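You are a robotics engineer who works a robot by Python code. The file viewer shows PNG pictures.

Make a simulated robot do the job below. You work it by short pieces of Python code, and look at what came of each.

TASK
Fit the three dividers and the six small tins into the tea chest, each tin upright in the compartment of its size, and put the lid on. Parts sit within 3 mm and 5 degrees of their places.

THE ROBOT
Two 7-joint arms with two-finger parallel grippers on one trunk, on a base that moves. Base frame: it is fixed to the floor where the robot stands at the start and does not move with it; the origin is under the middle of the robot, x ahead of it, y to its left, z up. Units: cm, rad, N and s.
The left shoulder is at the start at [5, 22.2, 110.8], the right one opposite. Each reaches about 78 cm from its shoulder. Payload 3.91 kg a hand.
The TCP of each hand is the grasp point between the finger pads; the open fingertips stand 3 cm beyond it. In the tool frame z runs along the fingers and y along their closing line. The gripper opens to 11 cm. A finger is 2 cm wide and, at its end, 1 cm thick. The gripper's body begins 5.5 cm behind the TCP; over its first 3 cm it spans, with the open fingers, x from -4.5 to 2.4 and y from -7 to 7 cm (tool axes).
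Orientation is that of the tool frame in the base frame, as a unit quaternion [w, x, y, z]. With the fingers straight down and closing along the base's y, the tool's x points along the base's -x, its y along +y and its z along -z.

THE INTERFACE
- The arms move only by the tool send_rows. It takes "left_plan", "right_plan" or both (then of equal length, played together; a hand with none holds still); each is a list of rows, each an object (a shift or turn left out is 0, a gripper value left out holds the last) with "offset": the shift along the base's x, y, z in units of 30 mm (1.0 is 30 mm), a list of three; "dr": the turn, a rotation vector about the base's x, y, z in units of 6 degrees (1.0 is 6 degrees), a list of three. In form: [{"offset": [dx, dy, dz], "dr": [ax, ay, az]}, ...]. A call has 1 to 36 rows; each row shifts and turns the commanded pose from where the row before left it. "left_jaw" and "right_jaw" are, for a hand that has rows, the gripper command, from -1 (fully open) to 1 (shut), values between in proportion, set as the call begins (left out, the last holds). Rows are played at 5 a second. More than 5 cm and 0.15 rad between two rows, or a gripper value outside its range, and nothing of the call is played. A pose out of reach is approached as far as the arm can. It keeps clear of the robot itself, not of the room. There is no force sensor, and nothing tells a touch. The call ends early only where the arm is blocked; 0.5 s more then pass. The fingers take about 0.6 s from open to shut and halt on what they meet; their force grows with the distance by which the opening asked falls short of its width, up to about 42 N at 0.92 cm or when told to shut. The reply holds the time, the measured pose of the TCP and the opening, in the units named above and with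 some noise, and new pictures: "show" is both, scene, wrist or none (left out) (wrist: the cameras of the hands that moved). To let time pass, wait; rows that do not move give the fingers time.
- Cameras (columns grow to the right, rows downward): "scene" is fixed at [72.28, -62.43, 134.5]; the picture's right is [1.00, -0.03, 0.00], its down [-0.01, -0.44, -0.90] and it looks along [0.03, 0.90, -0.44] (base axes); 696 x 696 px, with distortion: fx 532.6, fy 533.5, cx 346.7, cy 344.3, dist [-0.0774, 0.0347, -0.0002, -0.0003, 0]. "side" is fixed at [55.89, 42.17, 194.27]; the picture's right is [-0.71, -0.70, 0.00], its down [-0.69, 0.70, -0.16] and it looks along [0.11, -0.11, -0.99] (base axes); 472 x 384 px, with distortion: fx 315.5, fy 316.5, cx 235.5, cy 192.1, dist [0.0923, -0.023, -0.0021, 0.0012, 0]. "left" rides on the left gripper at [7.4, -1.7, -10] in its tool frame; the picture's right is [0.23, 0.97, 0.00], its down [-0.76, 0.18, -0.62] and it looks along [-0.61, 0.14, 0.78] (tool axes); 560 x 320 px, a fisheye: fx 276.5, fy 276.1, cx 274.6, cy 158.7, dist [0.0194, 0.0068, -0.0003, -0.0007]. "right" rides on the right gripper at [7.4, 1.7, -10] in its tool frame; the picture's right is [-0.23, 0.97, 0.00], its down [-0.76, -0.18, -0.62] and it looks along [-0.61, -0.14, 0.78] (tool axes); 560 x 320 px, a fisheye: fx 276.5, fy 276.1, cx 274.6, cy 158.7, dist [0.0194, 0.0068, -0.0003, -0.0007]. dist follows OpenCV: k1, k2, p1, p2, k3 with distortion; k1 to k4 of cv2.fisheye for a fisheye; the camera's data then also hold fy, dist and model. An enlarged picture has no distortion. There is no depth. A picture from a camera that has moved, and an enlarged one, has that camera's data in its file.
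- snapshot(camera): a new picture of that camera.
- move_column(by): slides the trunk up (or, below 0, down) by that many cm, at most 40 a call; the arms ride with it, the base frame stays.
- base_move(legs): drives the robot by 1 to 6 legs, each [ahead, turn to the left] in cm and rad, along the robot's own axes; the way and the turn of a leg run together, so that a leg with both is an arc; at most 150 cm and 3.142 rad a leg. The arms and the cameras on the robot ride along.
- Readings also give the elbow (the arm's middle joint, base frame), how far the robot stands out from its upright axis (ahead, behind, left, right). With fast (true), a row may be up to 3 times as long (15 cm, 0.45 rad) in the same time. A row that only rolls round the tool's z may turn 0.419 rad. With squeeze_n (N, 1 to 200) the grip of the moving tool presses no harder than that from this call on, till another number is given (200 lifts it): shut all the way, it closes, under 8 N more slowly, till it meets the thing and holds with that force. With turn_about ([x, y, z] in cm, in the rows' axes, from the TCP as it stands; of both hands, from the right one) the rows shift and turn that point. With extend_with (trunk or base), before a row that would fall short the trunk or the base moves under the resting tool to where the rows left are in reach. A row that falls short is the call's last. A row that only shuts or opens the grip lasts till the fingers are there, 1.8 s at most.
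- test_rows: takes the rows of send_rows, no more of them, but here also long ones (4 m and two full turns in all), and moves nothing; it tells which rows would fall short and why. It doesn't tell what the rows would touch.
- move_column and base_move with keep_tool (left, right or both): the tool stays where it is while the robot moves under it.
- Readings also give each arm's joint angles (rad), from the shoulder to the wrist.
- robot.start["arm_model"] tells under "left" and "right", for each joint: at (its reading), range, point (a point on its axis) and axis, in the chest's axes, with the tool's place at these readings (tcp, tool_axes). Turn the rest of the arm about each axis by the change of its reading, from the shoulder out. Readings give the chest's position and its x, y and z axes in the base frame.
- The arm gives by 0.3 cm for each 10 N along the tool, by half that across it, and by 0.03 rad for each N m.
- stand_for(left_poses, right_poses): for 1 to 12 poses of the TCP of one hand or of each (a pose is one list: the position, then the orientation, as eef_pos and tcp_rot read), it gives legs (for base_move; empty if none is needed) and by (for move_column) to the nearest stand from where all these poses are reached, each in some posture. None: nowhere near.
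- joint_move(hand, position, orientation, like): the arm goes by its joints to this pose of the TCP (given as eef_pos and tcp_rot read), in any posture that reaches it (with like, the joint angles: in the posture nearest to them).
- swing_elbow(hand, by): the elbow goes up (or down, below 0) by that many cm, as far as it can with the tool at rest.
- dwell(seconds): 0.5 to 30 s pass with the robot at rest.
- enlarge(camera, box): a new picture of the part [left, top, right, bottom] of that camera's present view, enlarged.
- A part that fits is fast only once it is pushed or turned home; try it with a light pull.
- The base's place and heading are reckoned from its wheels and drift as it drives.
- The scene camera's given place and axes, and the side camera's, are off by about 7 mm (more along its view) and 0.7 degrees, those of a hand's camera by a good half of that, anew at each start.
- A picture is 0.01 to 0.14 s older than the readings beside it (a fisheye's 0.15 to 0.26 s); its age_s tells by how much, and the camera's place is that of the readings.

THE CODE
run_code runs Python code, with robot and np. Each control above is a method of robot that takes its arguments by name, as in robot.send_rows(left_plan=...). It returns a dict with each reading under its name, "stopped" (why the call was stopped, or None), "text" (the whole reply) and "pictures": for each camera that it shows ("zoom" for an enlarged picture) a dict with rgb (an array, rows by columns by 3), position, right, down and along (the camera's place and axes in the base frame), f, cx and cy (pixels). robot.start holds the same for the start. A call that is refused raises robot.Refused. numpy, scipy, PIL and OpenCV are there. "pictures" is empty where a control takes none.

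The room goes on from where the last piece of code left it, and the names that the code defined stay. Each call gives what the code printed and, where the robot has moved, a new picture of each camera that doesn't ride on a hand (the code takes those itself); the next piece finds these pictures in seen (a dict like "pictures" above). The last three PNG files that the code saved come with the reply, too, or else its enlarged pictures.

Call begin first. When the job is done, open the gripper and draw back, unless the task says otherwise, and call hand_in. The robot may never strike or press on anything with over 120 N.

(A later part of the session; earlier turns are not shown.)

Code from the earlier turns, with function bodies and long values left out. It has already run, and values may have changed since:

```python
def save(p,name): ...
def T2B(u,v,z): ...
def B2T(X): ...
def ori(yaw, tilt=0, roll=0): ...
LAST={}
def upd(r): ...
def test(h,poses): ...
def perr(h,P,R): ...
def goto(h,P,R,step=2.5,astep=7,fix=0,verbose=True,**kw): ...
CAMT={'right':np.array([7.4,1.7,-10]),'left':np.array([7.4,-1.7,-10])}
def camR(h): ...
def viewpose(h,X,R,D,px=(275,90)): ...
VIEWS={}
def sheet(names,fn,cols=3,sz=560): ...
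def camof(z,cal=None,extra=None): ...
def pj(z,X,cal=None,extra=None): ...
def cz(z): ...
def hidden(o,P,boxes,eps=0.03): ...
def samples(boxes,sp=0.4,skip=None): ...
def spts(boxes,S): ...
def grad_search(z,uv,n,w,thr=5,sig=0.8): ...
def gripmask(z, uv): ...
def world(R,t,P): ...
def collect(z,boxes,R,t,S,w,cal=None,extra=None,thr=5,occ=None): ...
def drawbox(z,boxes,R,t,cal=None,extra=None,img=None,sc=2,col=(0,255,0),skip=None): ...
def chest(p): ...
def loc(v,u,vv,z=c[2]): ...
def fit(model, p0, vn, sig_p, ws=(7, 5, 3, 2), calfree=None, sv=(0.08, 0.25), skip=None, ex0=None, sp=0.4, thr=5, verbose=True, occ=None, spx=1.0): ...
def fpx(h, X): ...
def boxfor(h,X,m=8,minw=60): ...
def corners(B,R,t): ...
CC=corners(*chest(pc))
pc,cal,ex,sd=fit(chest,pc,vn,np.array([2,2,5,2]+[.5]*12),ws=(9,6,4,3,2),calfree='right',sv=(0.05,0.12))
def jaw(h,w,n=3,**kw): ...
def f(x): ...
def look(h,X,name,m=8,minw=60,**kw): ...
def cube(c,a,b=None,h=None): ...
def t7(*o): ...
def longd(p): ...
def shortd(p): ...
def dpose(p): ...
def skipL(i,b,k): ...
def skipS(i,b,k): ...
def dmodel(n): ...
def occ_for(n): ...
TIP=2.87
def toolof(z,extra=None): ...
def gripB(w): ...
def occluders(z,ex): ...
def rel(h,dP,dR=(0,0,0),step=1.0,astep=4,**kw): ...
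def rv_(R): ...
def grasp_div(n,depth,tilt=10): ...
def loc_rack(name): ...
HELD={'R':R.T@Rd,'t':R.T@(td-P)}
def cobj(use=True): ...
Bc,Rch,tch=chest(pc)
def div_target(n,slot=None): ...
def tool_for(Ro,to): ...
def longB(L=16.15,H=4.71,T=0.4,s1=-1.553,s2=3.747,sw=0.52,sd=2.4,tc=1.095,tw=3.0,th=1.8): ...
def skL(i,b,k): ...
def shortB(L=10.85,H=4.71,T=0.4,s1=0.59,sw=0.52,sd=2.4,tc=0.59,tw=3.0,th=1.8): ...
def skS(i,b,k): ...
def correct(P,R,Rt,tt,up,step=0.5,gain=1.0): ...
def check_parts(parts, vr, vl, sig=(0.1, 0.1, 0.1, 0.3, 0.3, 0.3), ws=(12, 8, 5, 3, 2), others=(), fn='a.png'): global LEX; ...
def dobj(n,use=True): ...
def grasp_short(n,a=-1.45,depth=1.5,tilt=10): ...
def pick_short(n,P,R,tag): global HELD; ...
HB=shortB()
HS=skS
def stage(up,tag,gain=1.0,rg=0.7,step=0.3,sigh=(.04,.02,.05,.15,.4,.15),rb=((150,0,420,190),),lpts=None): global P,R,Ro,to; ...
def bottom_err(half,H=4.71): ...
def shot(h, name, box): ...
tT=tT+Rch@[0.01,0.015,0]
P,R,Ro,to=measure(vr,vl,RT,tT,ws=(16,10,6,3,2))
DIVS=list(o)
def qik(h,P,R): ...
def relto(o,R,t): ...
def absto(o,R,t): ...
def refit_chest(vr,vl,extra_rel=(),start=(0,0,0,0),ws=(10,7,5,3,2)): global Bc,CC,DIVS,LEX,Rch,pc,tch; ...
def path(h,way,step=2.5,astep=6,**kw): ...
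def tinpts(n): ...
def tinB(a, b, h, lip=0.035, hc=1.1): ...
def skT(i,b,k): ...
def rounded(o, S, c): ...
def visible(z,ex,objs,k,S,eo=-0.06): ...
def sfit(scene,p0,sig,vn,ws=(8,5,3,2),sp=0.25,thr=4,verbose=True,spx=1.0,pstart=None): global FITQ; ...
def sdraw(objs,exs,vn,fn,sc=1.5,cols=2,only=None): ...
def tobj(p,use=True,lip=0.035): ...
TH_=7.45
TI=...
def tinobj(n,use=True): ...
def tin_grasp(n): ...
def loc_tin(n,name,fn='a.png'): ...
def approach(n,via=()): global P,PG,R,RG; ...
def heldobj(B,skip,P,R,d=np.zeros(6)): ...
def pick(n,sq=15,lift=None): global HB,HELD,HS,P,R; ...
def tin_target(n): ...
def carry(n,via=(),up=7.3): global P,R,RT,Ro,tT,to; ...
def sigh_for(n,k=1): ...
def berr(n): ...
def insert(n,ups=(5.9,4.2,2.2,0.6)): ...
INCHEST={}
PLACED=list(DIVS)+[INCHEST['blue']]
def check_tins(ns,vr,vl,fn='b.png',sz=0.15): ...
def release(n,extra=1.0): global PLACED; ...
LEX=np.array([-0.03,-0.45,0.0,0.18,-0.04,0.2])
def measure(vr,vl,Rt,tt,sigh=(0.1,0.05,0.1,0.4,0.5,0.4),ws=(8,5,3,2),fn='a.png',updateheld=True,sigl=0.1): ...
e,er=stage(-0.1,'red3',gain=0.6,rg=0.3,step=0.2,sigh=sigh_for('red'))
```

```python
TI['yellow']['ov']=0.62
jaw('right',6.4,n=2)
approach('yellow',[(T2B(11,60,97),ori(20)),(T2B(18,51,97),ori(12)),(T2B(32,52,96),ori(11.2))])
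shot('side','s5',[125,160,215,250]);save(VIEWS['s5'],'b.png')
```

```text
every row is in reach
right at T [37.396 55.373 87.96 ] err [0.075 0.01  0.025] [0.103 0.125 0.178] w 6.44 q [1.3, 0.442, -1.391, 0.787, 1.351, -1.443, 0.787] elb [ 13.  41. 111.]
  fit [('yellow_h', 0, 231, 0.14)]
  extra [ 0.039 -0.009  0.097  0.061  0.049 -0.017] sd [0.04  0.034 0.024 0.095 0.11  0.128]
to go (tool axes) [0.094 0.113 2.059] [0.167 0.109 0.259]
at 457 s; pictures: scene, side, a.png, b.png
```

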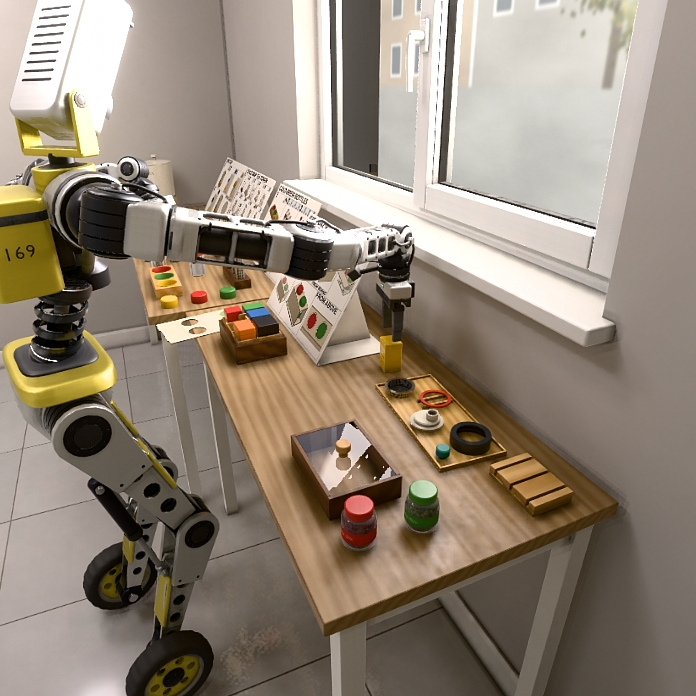

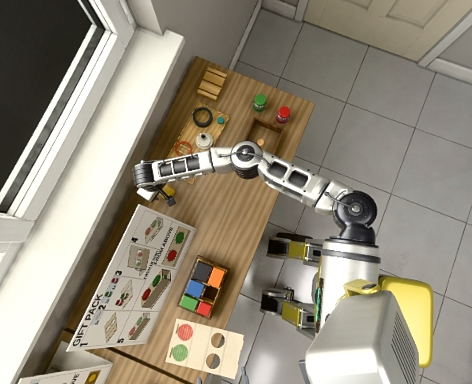

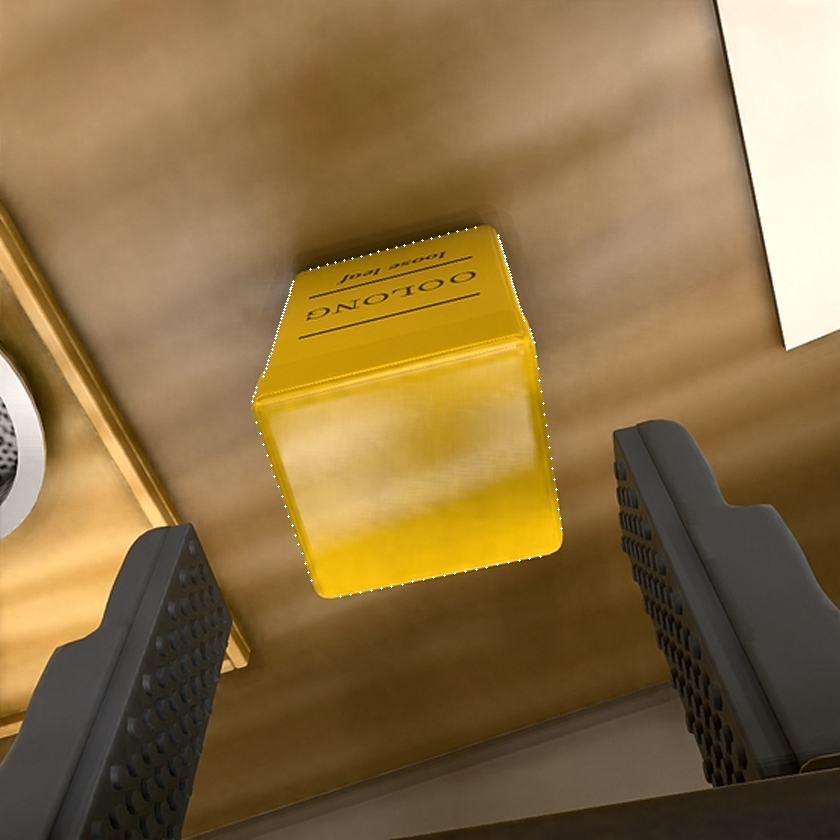

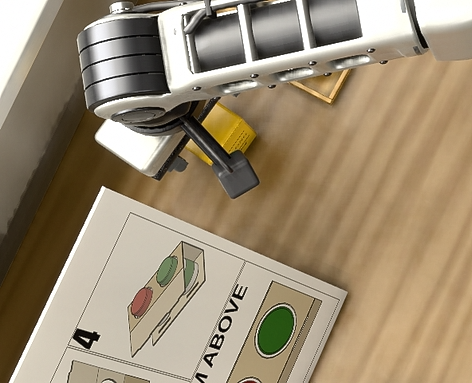

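```python
pick('yellow',sq=18,lift=88.3)
upd(robot.dwell(seconds=1.5))
shot('right','yellow_l',[175,0,385,190]);shot('scene','s6',[355,290,445,380]);save(VIEWS['s6'],'b.png')
Pz,Rz_=toolof(VIEWS['yellow_l'])
sc=lambda p:([heldobj(HB,HS,Pz,Rz_,p)],{'yellow_l':np.zeros(6)})
p,sd=sfit(sc,np.zeros(6),[.2,.05,.3,.3,2,.3],['yellow_l'],ws=(12,8,5,3),thr=3);print(p,sd,LAST['right_grip_width']);sdraw(*sc(p),['yellow_l'],'a.png')
```

```text
fit [('yellow_g', 0, 231, 0.14)]
  extra [ 0.134 -0.032  0.15   0.019  0.046 -0.007] sd [0.036 0.03  0.021 0.091 0.111 0.126]
to go (tool axes) [-0.052 -0.054  0.033] [0.166 0.047 0.271]
width 4.64 of 4.6
lifted, width 4.64 [-0.05   0.     9.733]
  fit [('yellow_l', 0, 188, 0.04)]
[ 0.     0.012 -0.001  0.029 -0.159  0.053] [0.012 0.012 0.028 0.128 0.19  0.216] 4.64
at 465 s; pictures: scene, side, b.png, a.png
```

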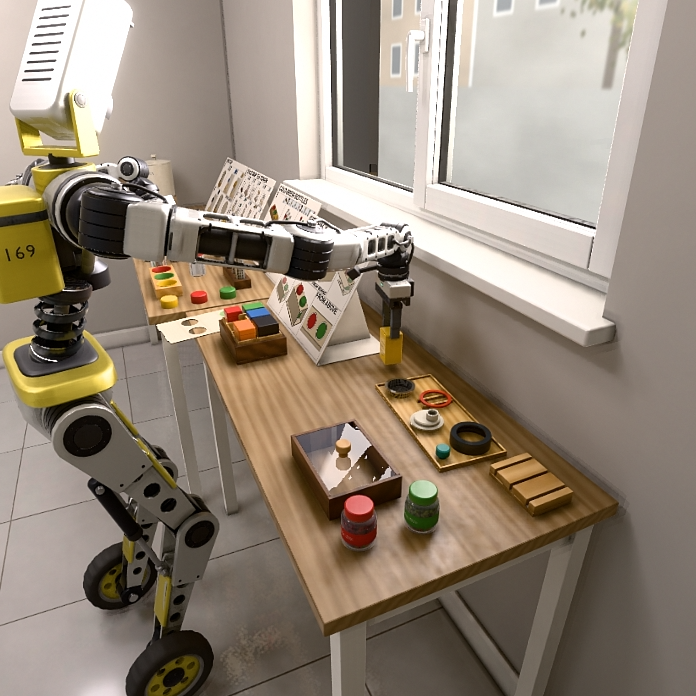

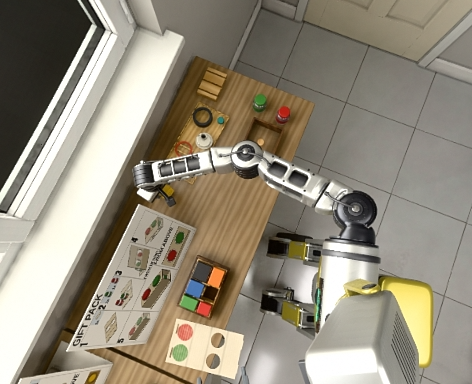

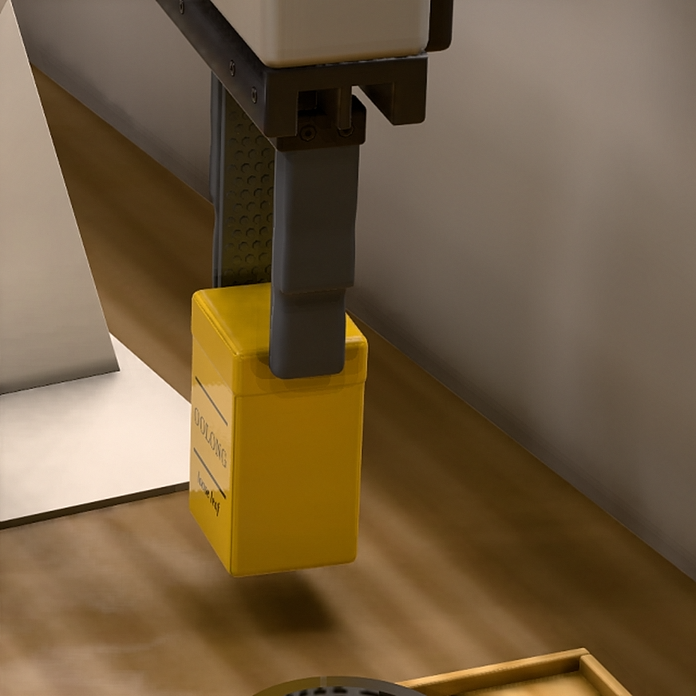

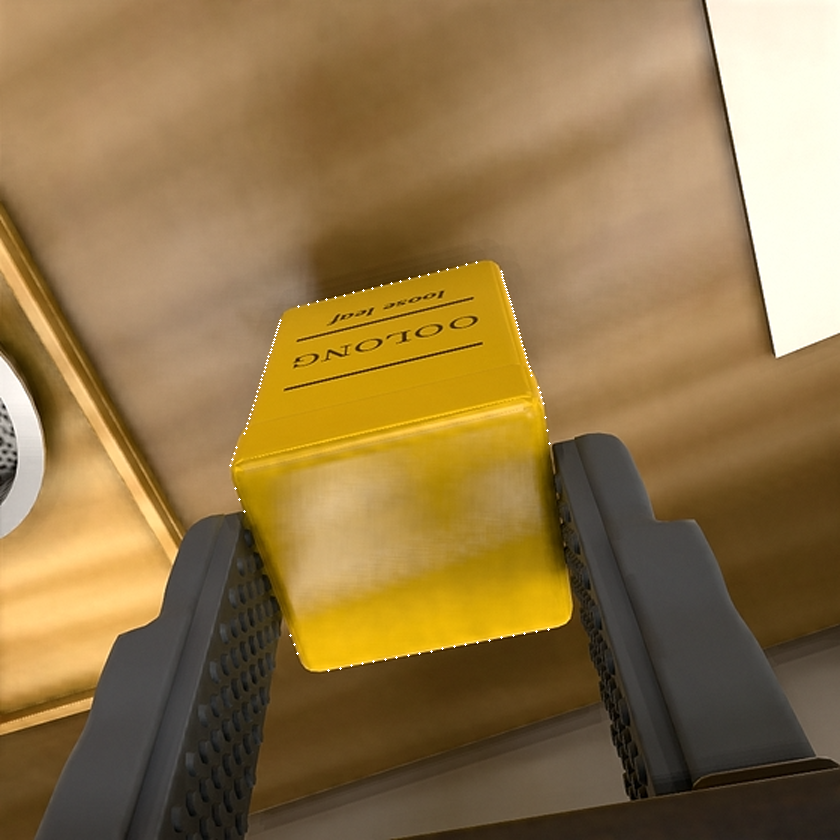

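```python
path('right',[(T2B(33,53,89.5),ori(12)),(T2B(14,54,89.5),ori(20))],step=1.5,verbose=False)
carry('yellow',[(T2B(9,62,97.5),ori(23))])
```

```text
every row is in reach
right at T [ 8.137 81.377 95.22 ] err [ 0.029  0.004 -0.126] [-0.176  0.301 -0.263] w 4.64 q [1.342, 0.045, -1.447, 1.595, 1.337, -1.688, 1.749] elb [ 12.  53. 111.]
  ex r [-0.01  0.07 -0.04 -0.    0.04  0.05] l [-0.02 -0.45  0.01  0.14 -0.01  0.2 ]  held d [-0.02  0.01 -0.01 -0.01  0.05 -0.01] mad [0.42, 0.14, 0.38, 0.24]
  part minus target (chest axes) [ 0.047 -0.007  8.388] rot [-0.006 -0.166  0.375]
at 475 s; pictures: scene, side, a.png
```

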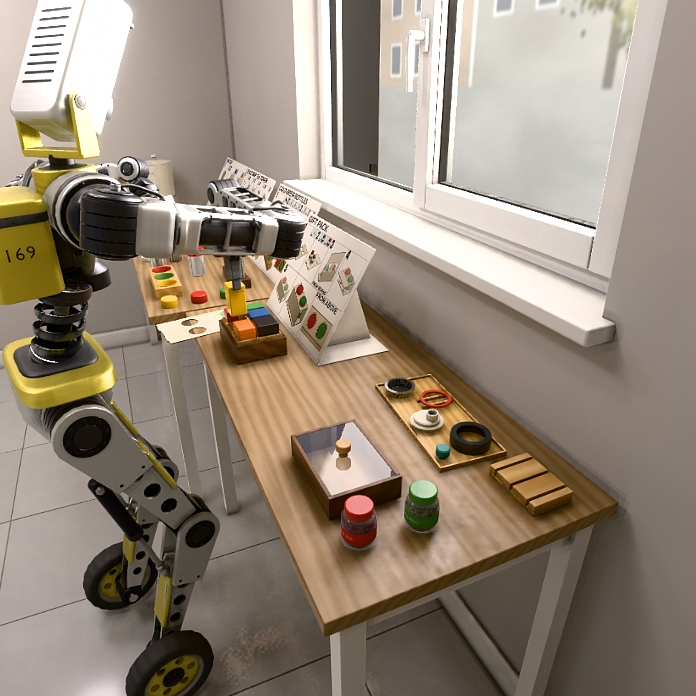

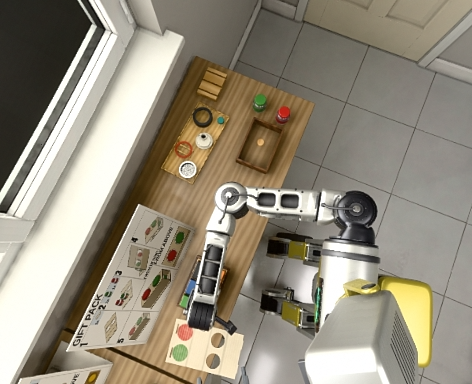

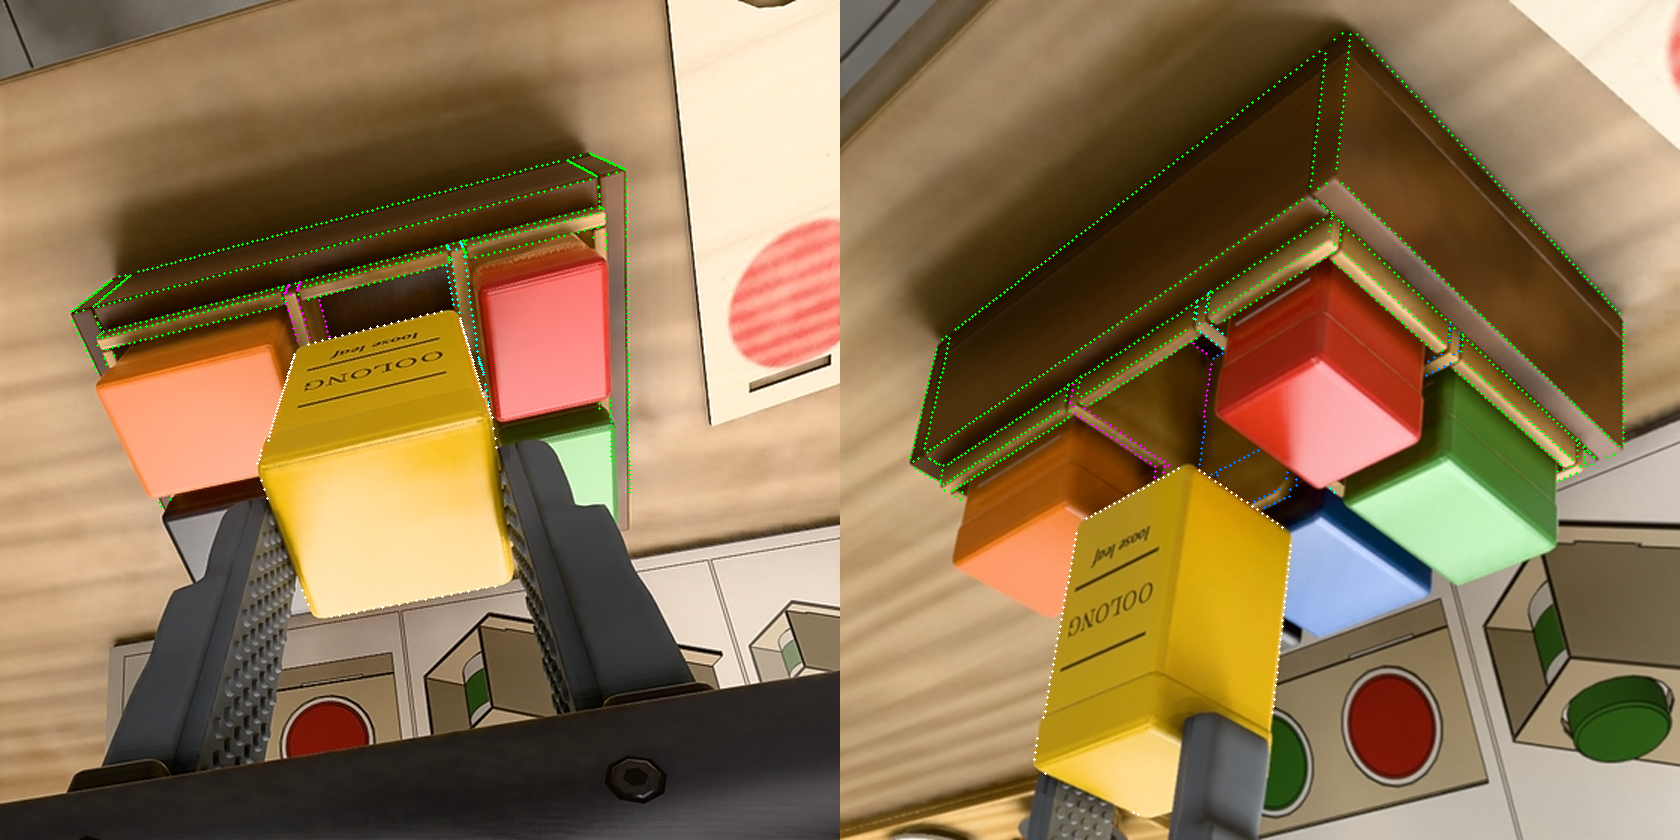

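```python
insert('yellow',ups=(5.9,4.2,2.4,1.2))
e,er=stage(0.72,'yellow3',gain=0.6,rg=0.3,step=0.15,sigh=sigh_for('yellow'))
print('fingertip above tin tops',(P+R@[0,0,TIP])[2]-(tT[2]+TH_))
look('left',cube(tT+[0,0,7],3,5,2),'yl',m=0);save(VIEWS['yl'],'b.png')
```

```text
ex r [ 0.    0.11  0.01 -0.01  0.04  0.05] l [-0.05 -0.44  0.    0.14 -0.05  0.21]  held d [ 0.   -0.   -0.    0.02  0.05  0.  ] mad [0.34, 0.15, 0.41, 0.44]
  part minus target (chest axes) [ 0.092 -0.102  6.842] rot [-0.4   -0.005 -0.126]
  corner error [0.098 0.107]
  ex r [0.06 0.08 0.06 0.02 0.01 0.02] l [-0.03 -0.43 -0.02  0.11 -0.04  0.2 ]  held d [-0.   -0.    0.01 -0.02 -0.04 -0.01] mad [0.37, 0.12, 0.4, 0.49]
  part minus target (chest axes) [ 0.062 -0.009  6.932] rot [ 0.204  0.283 -0.164]
  corner error [0.069 0.015]
  ex r [ 0.05  0.13 -0.08  0.02  0.01  0.02] l [-0.04 -0.44 -0.    0.11 -0.04  0.22]  held d [ 0.    0.   -0.01  0.01  0.04 -0.01] mad [0.32, 0.17, 0.45, 0.46]
  part minus target (chest axes) [0.01  0.015 5.857] rot [ 0.247  0.302 -0.167]
  corner error [0.017 0.021]
  ex r [ 0.04  0.14  0.   -0.    0.01  0.04] l [-0.04 -0.44 -0.01  0.11 -0.05  0.21]  held d [ 0.    0.    0.01  0.   -0.05 -0.  ] mad [0.33, 0.09, 0.44, 0.42]
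  part minus target (chest axes) [0.025 0.01  4.26 ] rot [ 0.043 -0.25  -0.152]
  corner error [0.031 0.015]
  ex r [ 0.1   0.03 -0.01 -0.02 -0.01  0.04] l [-0.02 -0.44 -0.03  0.1  -0.05  0.21]  held d [-0.01  0.    0.01  0.01 -0.01 -0.  ] mad [0.32, 0.1, 0.47, 0.31]
  part minus target (chest axes) [0.032 0.013 2.331] rot [ 0.011 -0.242  0.337]
  corner error [0.046 0.025]
  ex r [ 0.13 -0.01  0.02 -0.03 -0.02  0.04] l [-0.04 -0.44 -0.01  0.1  -0.05  0.21]  held d [-0.    0.    0.    0.01 -0.01  0.  ] mad [0.34, 0.11, 0.44, 0.29]
  part minus target (chest axes) [0.047 0.009 1.22 ] rot [ 0.013 -0.229  0.287]
  corner error [0.059 0.019]
  ex r [-0.01  0.12 -0.03  0.01  0.04  0.02] l [-0.04 -0.44 -0.01  0.11 -0.05  0.21]  held d [ 0.01  0.   -0.    0.01  0.01  0.01] mad [0.41, 0.09, 0.47, 0.24]
  part minus target (chest axes) [-0.041 -0.028  0.745] rot [-0.219 -0.12   0.057]
fingertip above tin tops 0.15648190717722343
at 487 s; pictures: scene, side, a.png, b.png
```

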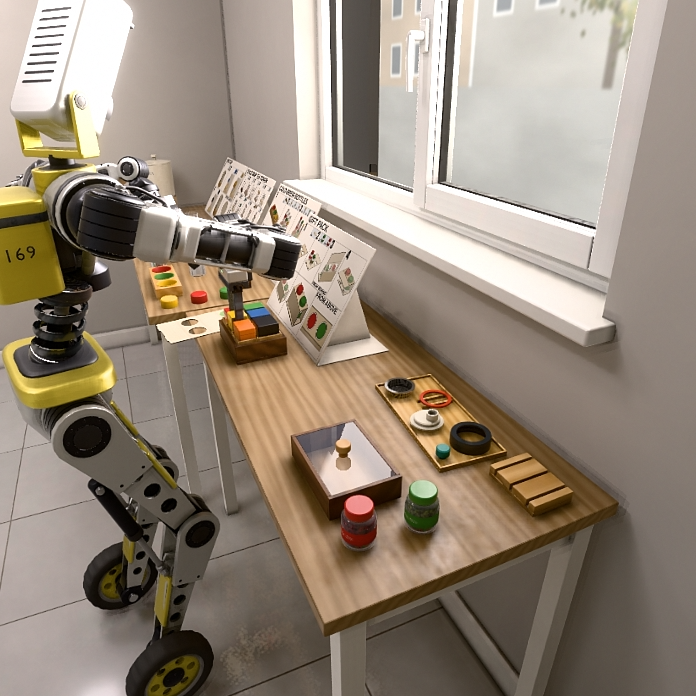

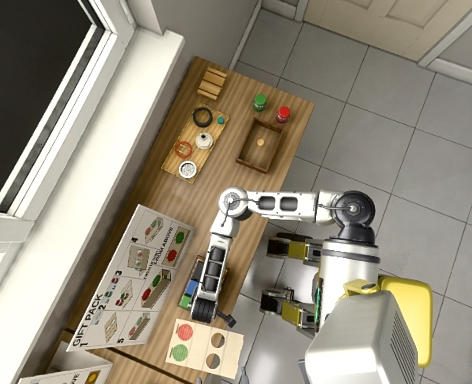

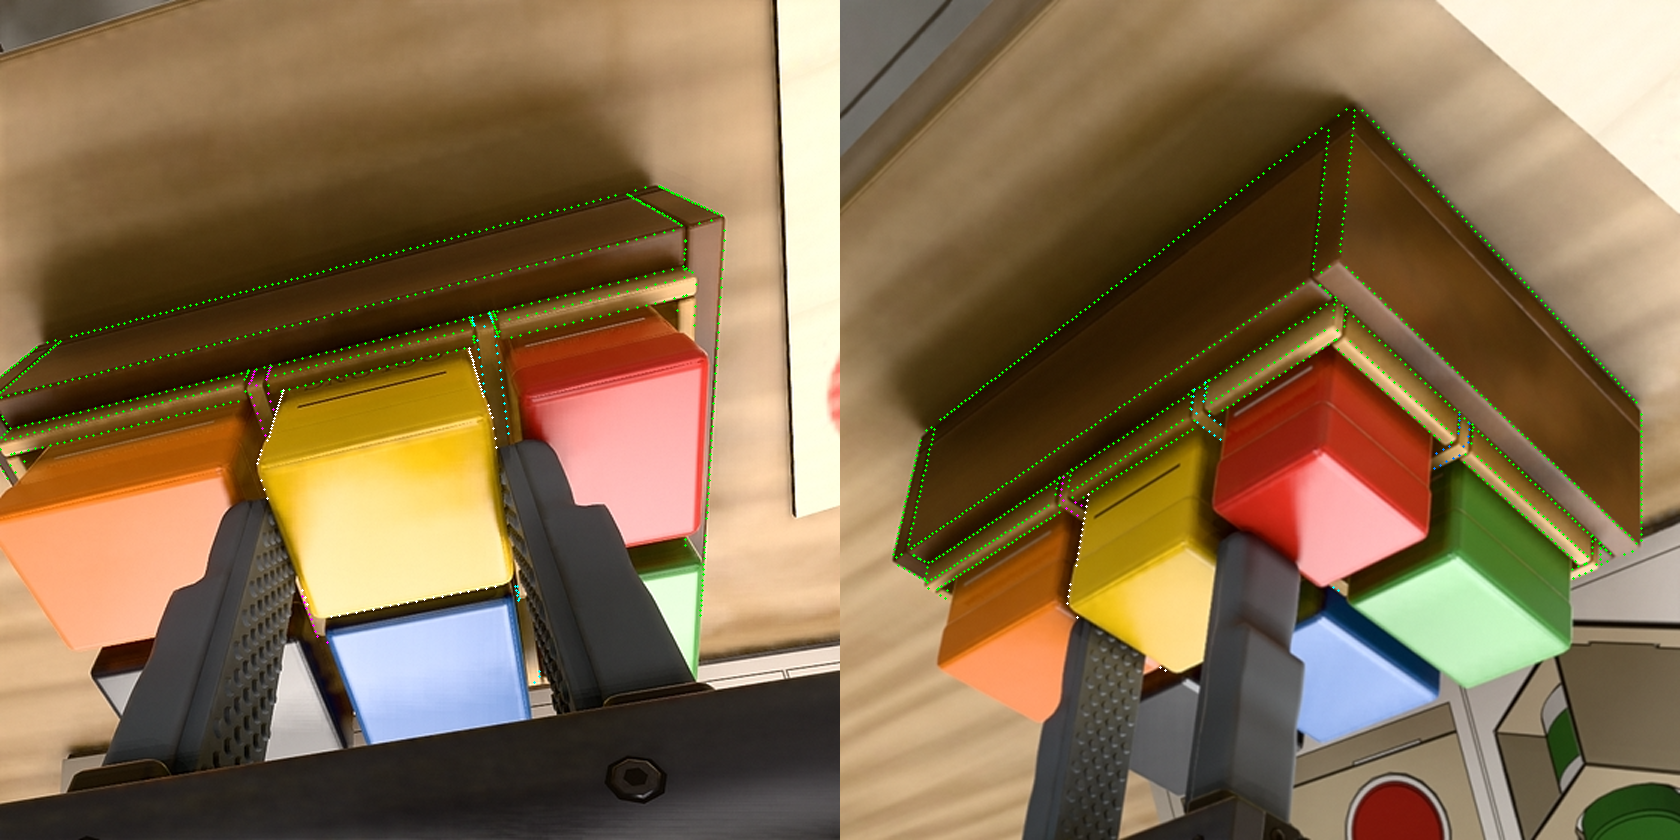

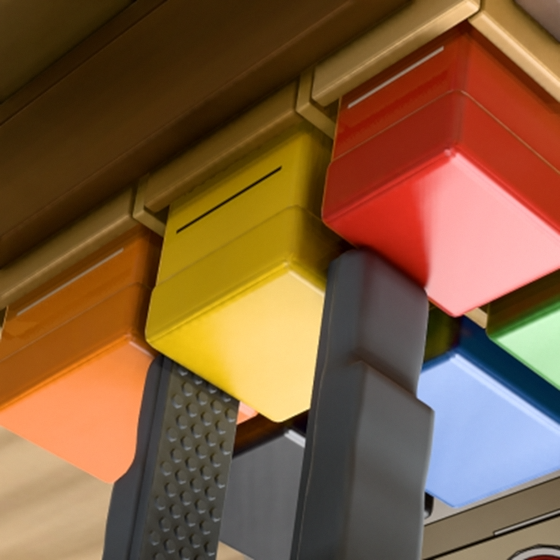

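```python
print(jaw('right',0,n=5,squeeze_n=1.5))
release('yellow',extra=0.5)
jaw('right',11,squeeze_n=200)
CH=np.array([pc[0],pc[1],81.]);XX=np.vstack([CC,CC+[0,0,2.5]]);vs=[]
for i,(y,t,D) in enumerate([(22,-10,33),(112,-10,33),(160,0,34)]):
    R_=ori(y,t);P_=viewpose('right',CH,R_,D,(275,95));print(B2T(P_))
    path('right',[(P_,R_)],verbose=False);look('right',XX,f'v{i}',m=2);vs.append(f'v{i}')
look('left',XX,'vl',m=2)
check_tins(list(TI),vs,['vl'],fn='a.png');PLACED=list(DIVS)+list(INCHEST.values())
```

```text
4.7
open 5.07
blue off by [ 0.05 -0.02  0.01  0.01 -0.01  0.2 ] sd [0.03 0.02 0.03 0.1  0.1  0.38]
black off by [ 0.02  0.06 -0.02  0.   -0.01  0.85] sd [0.04 0.03 0.04 0.1  0.1  0.54]
green off by [ 0.15 -0.06 -0.17 -0.    0.01 -0.36] sd [0.04 0.02 0.03 0.1  0.1  0.52]
orange off by [ 0.12 -0.06 -0.01 -0.01  0.02 -0.12] sd [0.03 0.03 0.04 0.1  0.1  0.37]
red off by [ 0.18 -0.02 -0.16 -0.   -0.    0.21] sd [0.02 0.02 0.02 0.1  0.1  0.52]
yellow off by [ 0.   -0.01 -0.01 -0.01  0.01 -0.1 ] sd [0.02 0.02 0.03 0.1  0.1  0.47]
[  8.413  81.796 101.64 ]
[  9.739  77.553 101.64 ]
[ 15.168  74.671 101.747]
blue off by [ 0.03 -0.05 -0.02  0.04  0.    0.67] sd [0.01 0.01 0.02 0.1  0.1  0.26]
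black off by [ 0.03  0.03 -0.02 -0.06 -0.    0.72] sd [0.01 0.01 0.02 0.09 0.1  0.21]
green off by [ 0.05  0.04 -0.04 -0.03  0.01 -0.13] sd [0.01 0.01 0.02 0.09 0.1  0.25]
orange off by [ 0.11 -0.07 -0.   -0.02  0.01 -0.07] sd [0.01 0.01 0.02 0.09 0.1  0.2 ]
red off by [ 0.09  0.07 -0.04 -0.06  0.03 -0.12] sd [0.01 0.01 0.02 0.09 0.1  0.33]
yellow off by [ 0.01 -0.04 -0.01  0.    0.    0.13] sd [0.01 0.01 0.02 0.1  0.1  0.28]
at 501 s; pictures: scene, side, b.png, a.png
```

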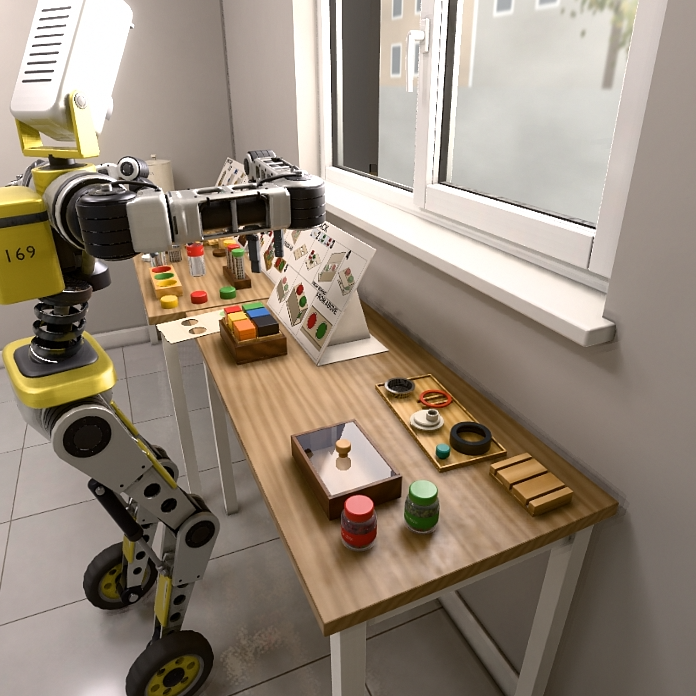

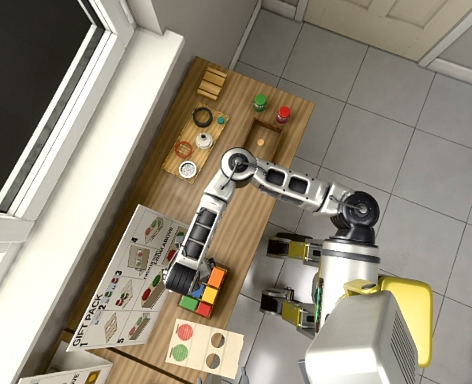

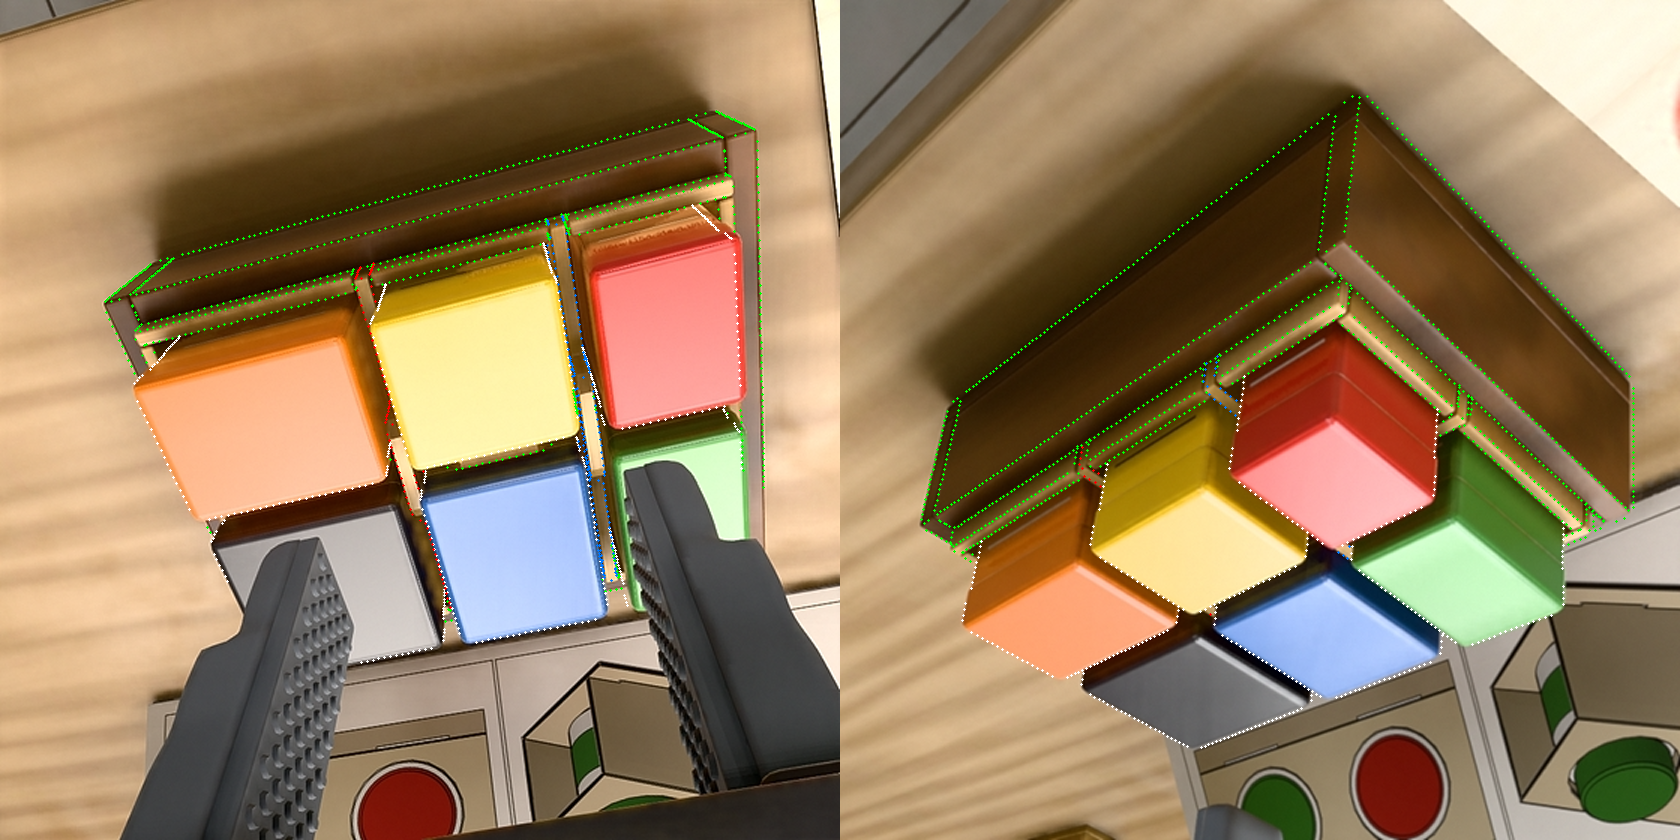

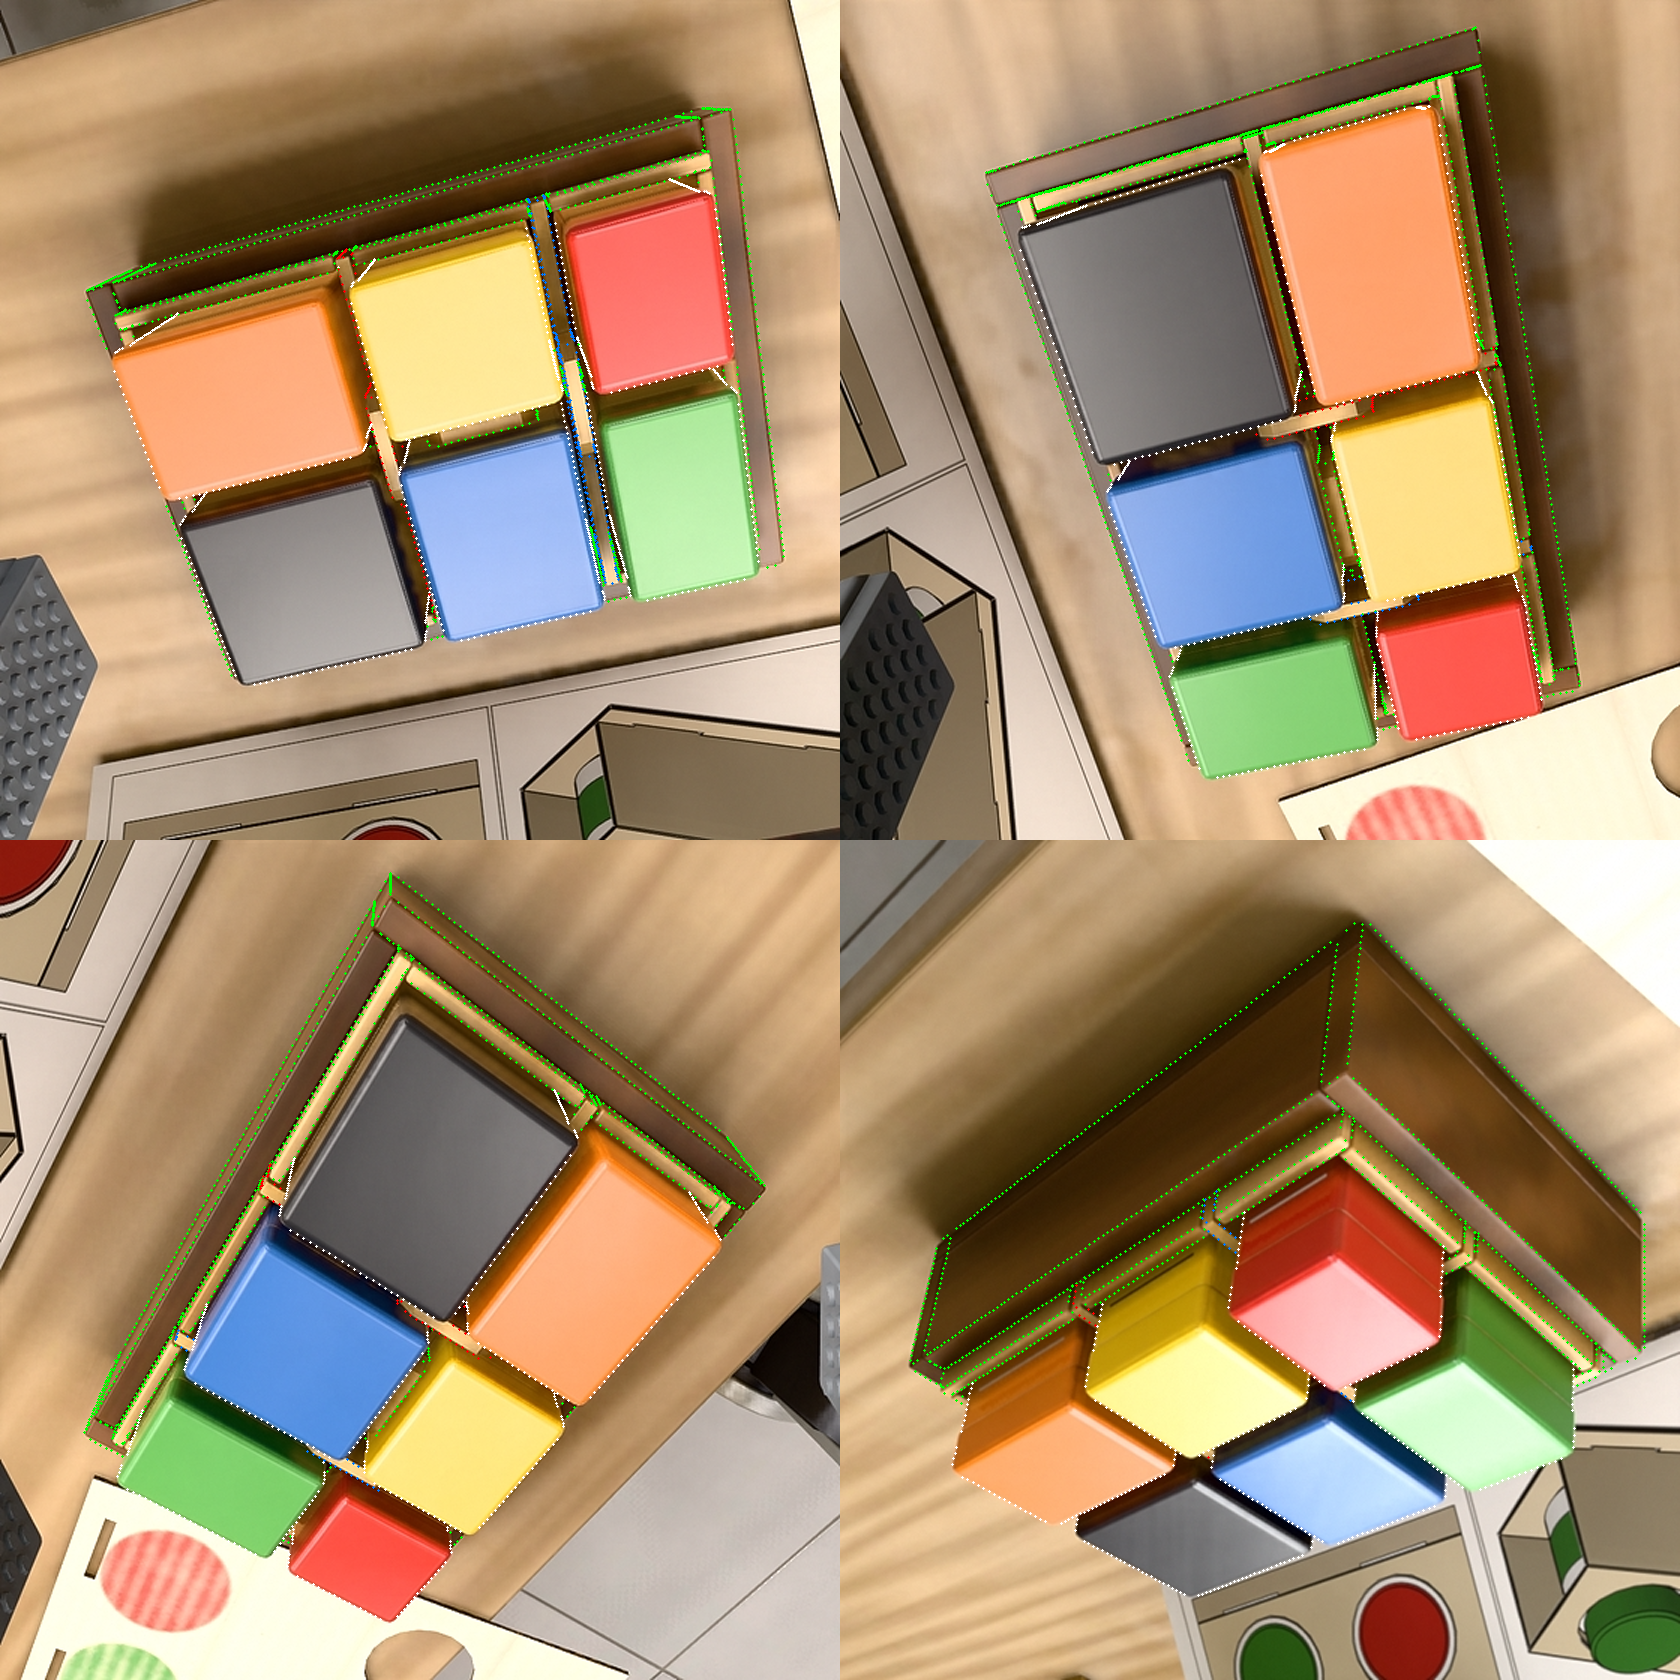

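```python
LC=T2B(12.3,25.8,79.5);lv=[]
ps=[]
for (y,t,D) in [(112,0,31),(60,0,31),(22,0,30),(-40,0,31)]:
    R_=ori(y,t);P_=viewpose('right',LC,R_,D,(275,95));ps.append((P_,R_));print(B2T(P_),qik('right',P_,R_))
print(test('right',[(T2B(13,55,101),ori(120))]+ps))
path('right',[(T2B(13,55,101),ori(120))],verbose=False)
for i,(P_,R_) in enumerate(ps):
    path('right',[(P_,R_)]);look('right',cube(LC,7,9.8,2.5),f'l{i}',m=0);lv.append(f'l{i}')
sheet(lv,'a.png',2,840)
```

```text
[11.033 20.305 97.534] (array([ 1.54,  1.94, -1.59,  1.93,  1.56, -1.51, -1.32]), 0.0)
[ 7.19  23.416 97.534] (array([ 1.54,  2.04, -1.6 ,  2.14,  1.55, -1.51, -0.31]), 0.0)
[ 7.221 26.971 96.63 ] (array([ 1.53,  1.99, -1.63,  2.23,  1.53, -1.48,  0.49]), 0.0)
[10.839 31.246 97.534] (array([ 2.07,  1.01, -2.56,  2.5 ,  1.08, -1.54, -2.99]), 17.85)
every row is in reach
right at T [11.122 20.399 97.59 ] err [-0.047 -0.12  -0.056] [ 0.     0.    -0.175] w 10.96 q [1.435, 1.937, -1.506, 1.934, 1.593, -1.494, -1.321] elb [-17.  15. 119.]
right at T [ 7.078 23.499 97.55 ] err [ 0.135 -0.036 -0.016] [ 0.214 -0.141  0.411] w 10.96 q [1.499, 2.042, -1.583, 2.142, 1.555, -1.492, -0.302] elb [-20.  15. 120.]
right at T [ 7.339 26.975 96.54 ] err [-0.108 -0.047  0.09 ] [-0.113 -0.022 -0.148] w 10.96 q [1.499, 1.988, -1.621, 2.222, 1.525, -1.461, 0.49] elb [-19.  15. 119.]
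right at T [10.806 31.15  97.62 ] err [-0.005  0.101 -0.086] [ 0.215 -0.078 -0.014] w 10.96 q [1.48, 1.794, -1.543, 2.197, 1.55, -1.511, 1.742] elb [-13.  15. 119.]
at 516 s; pictures: scene, side, a.png
```

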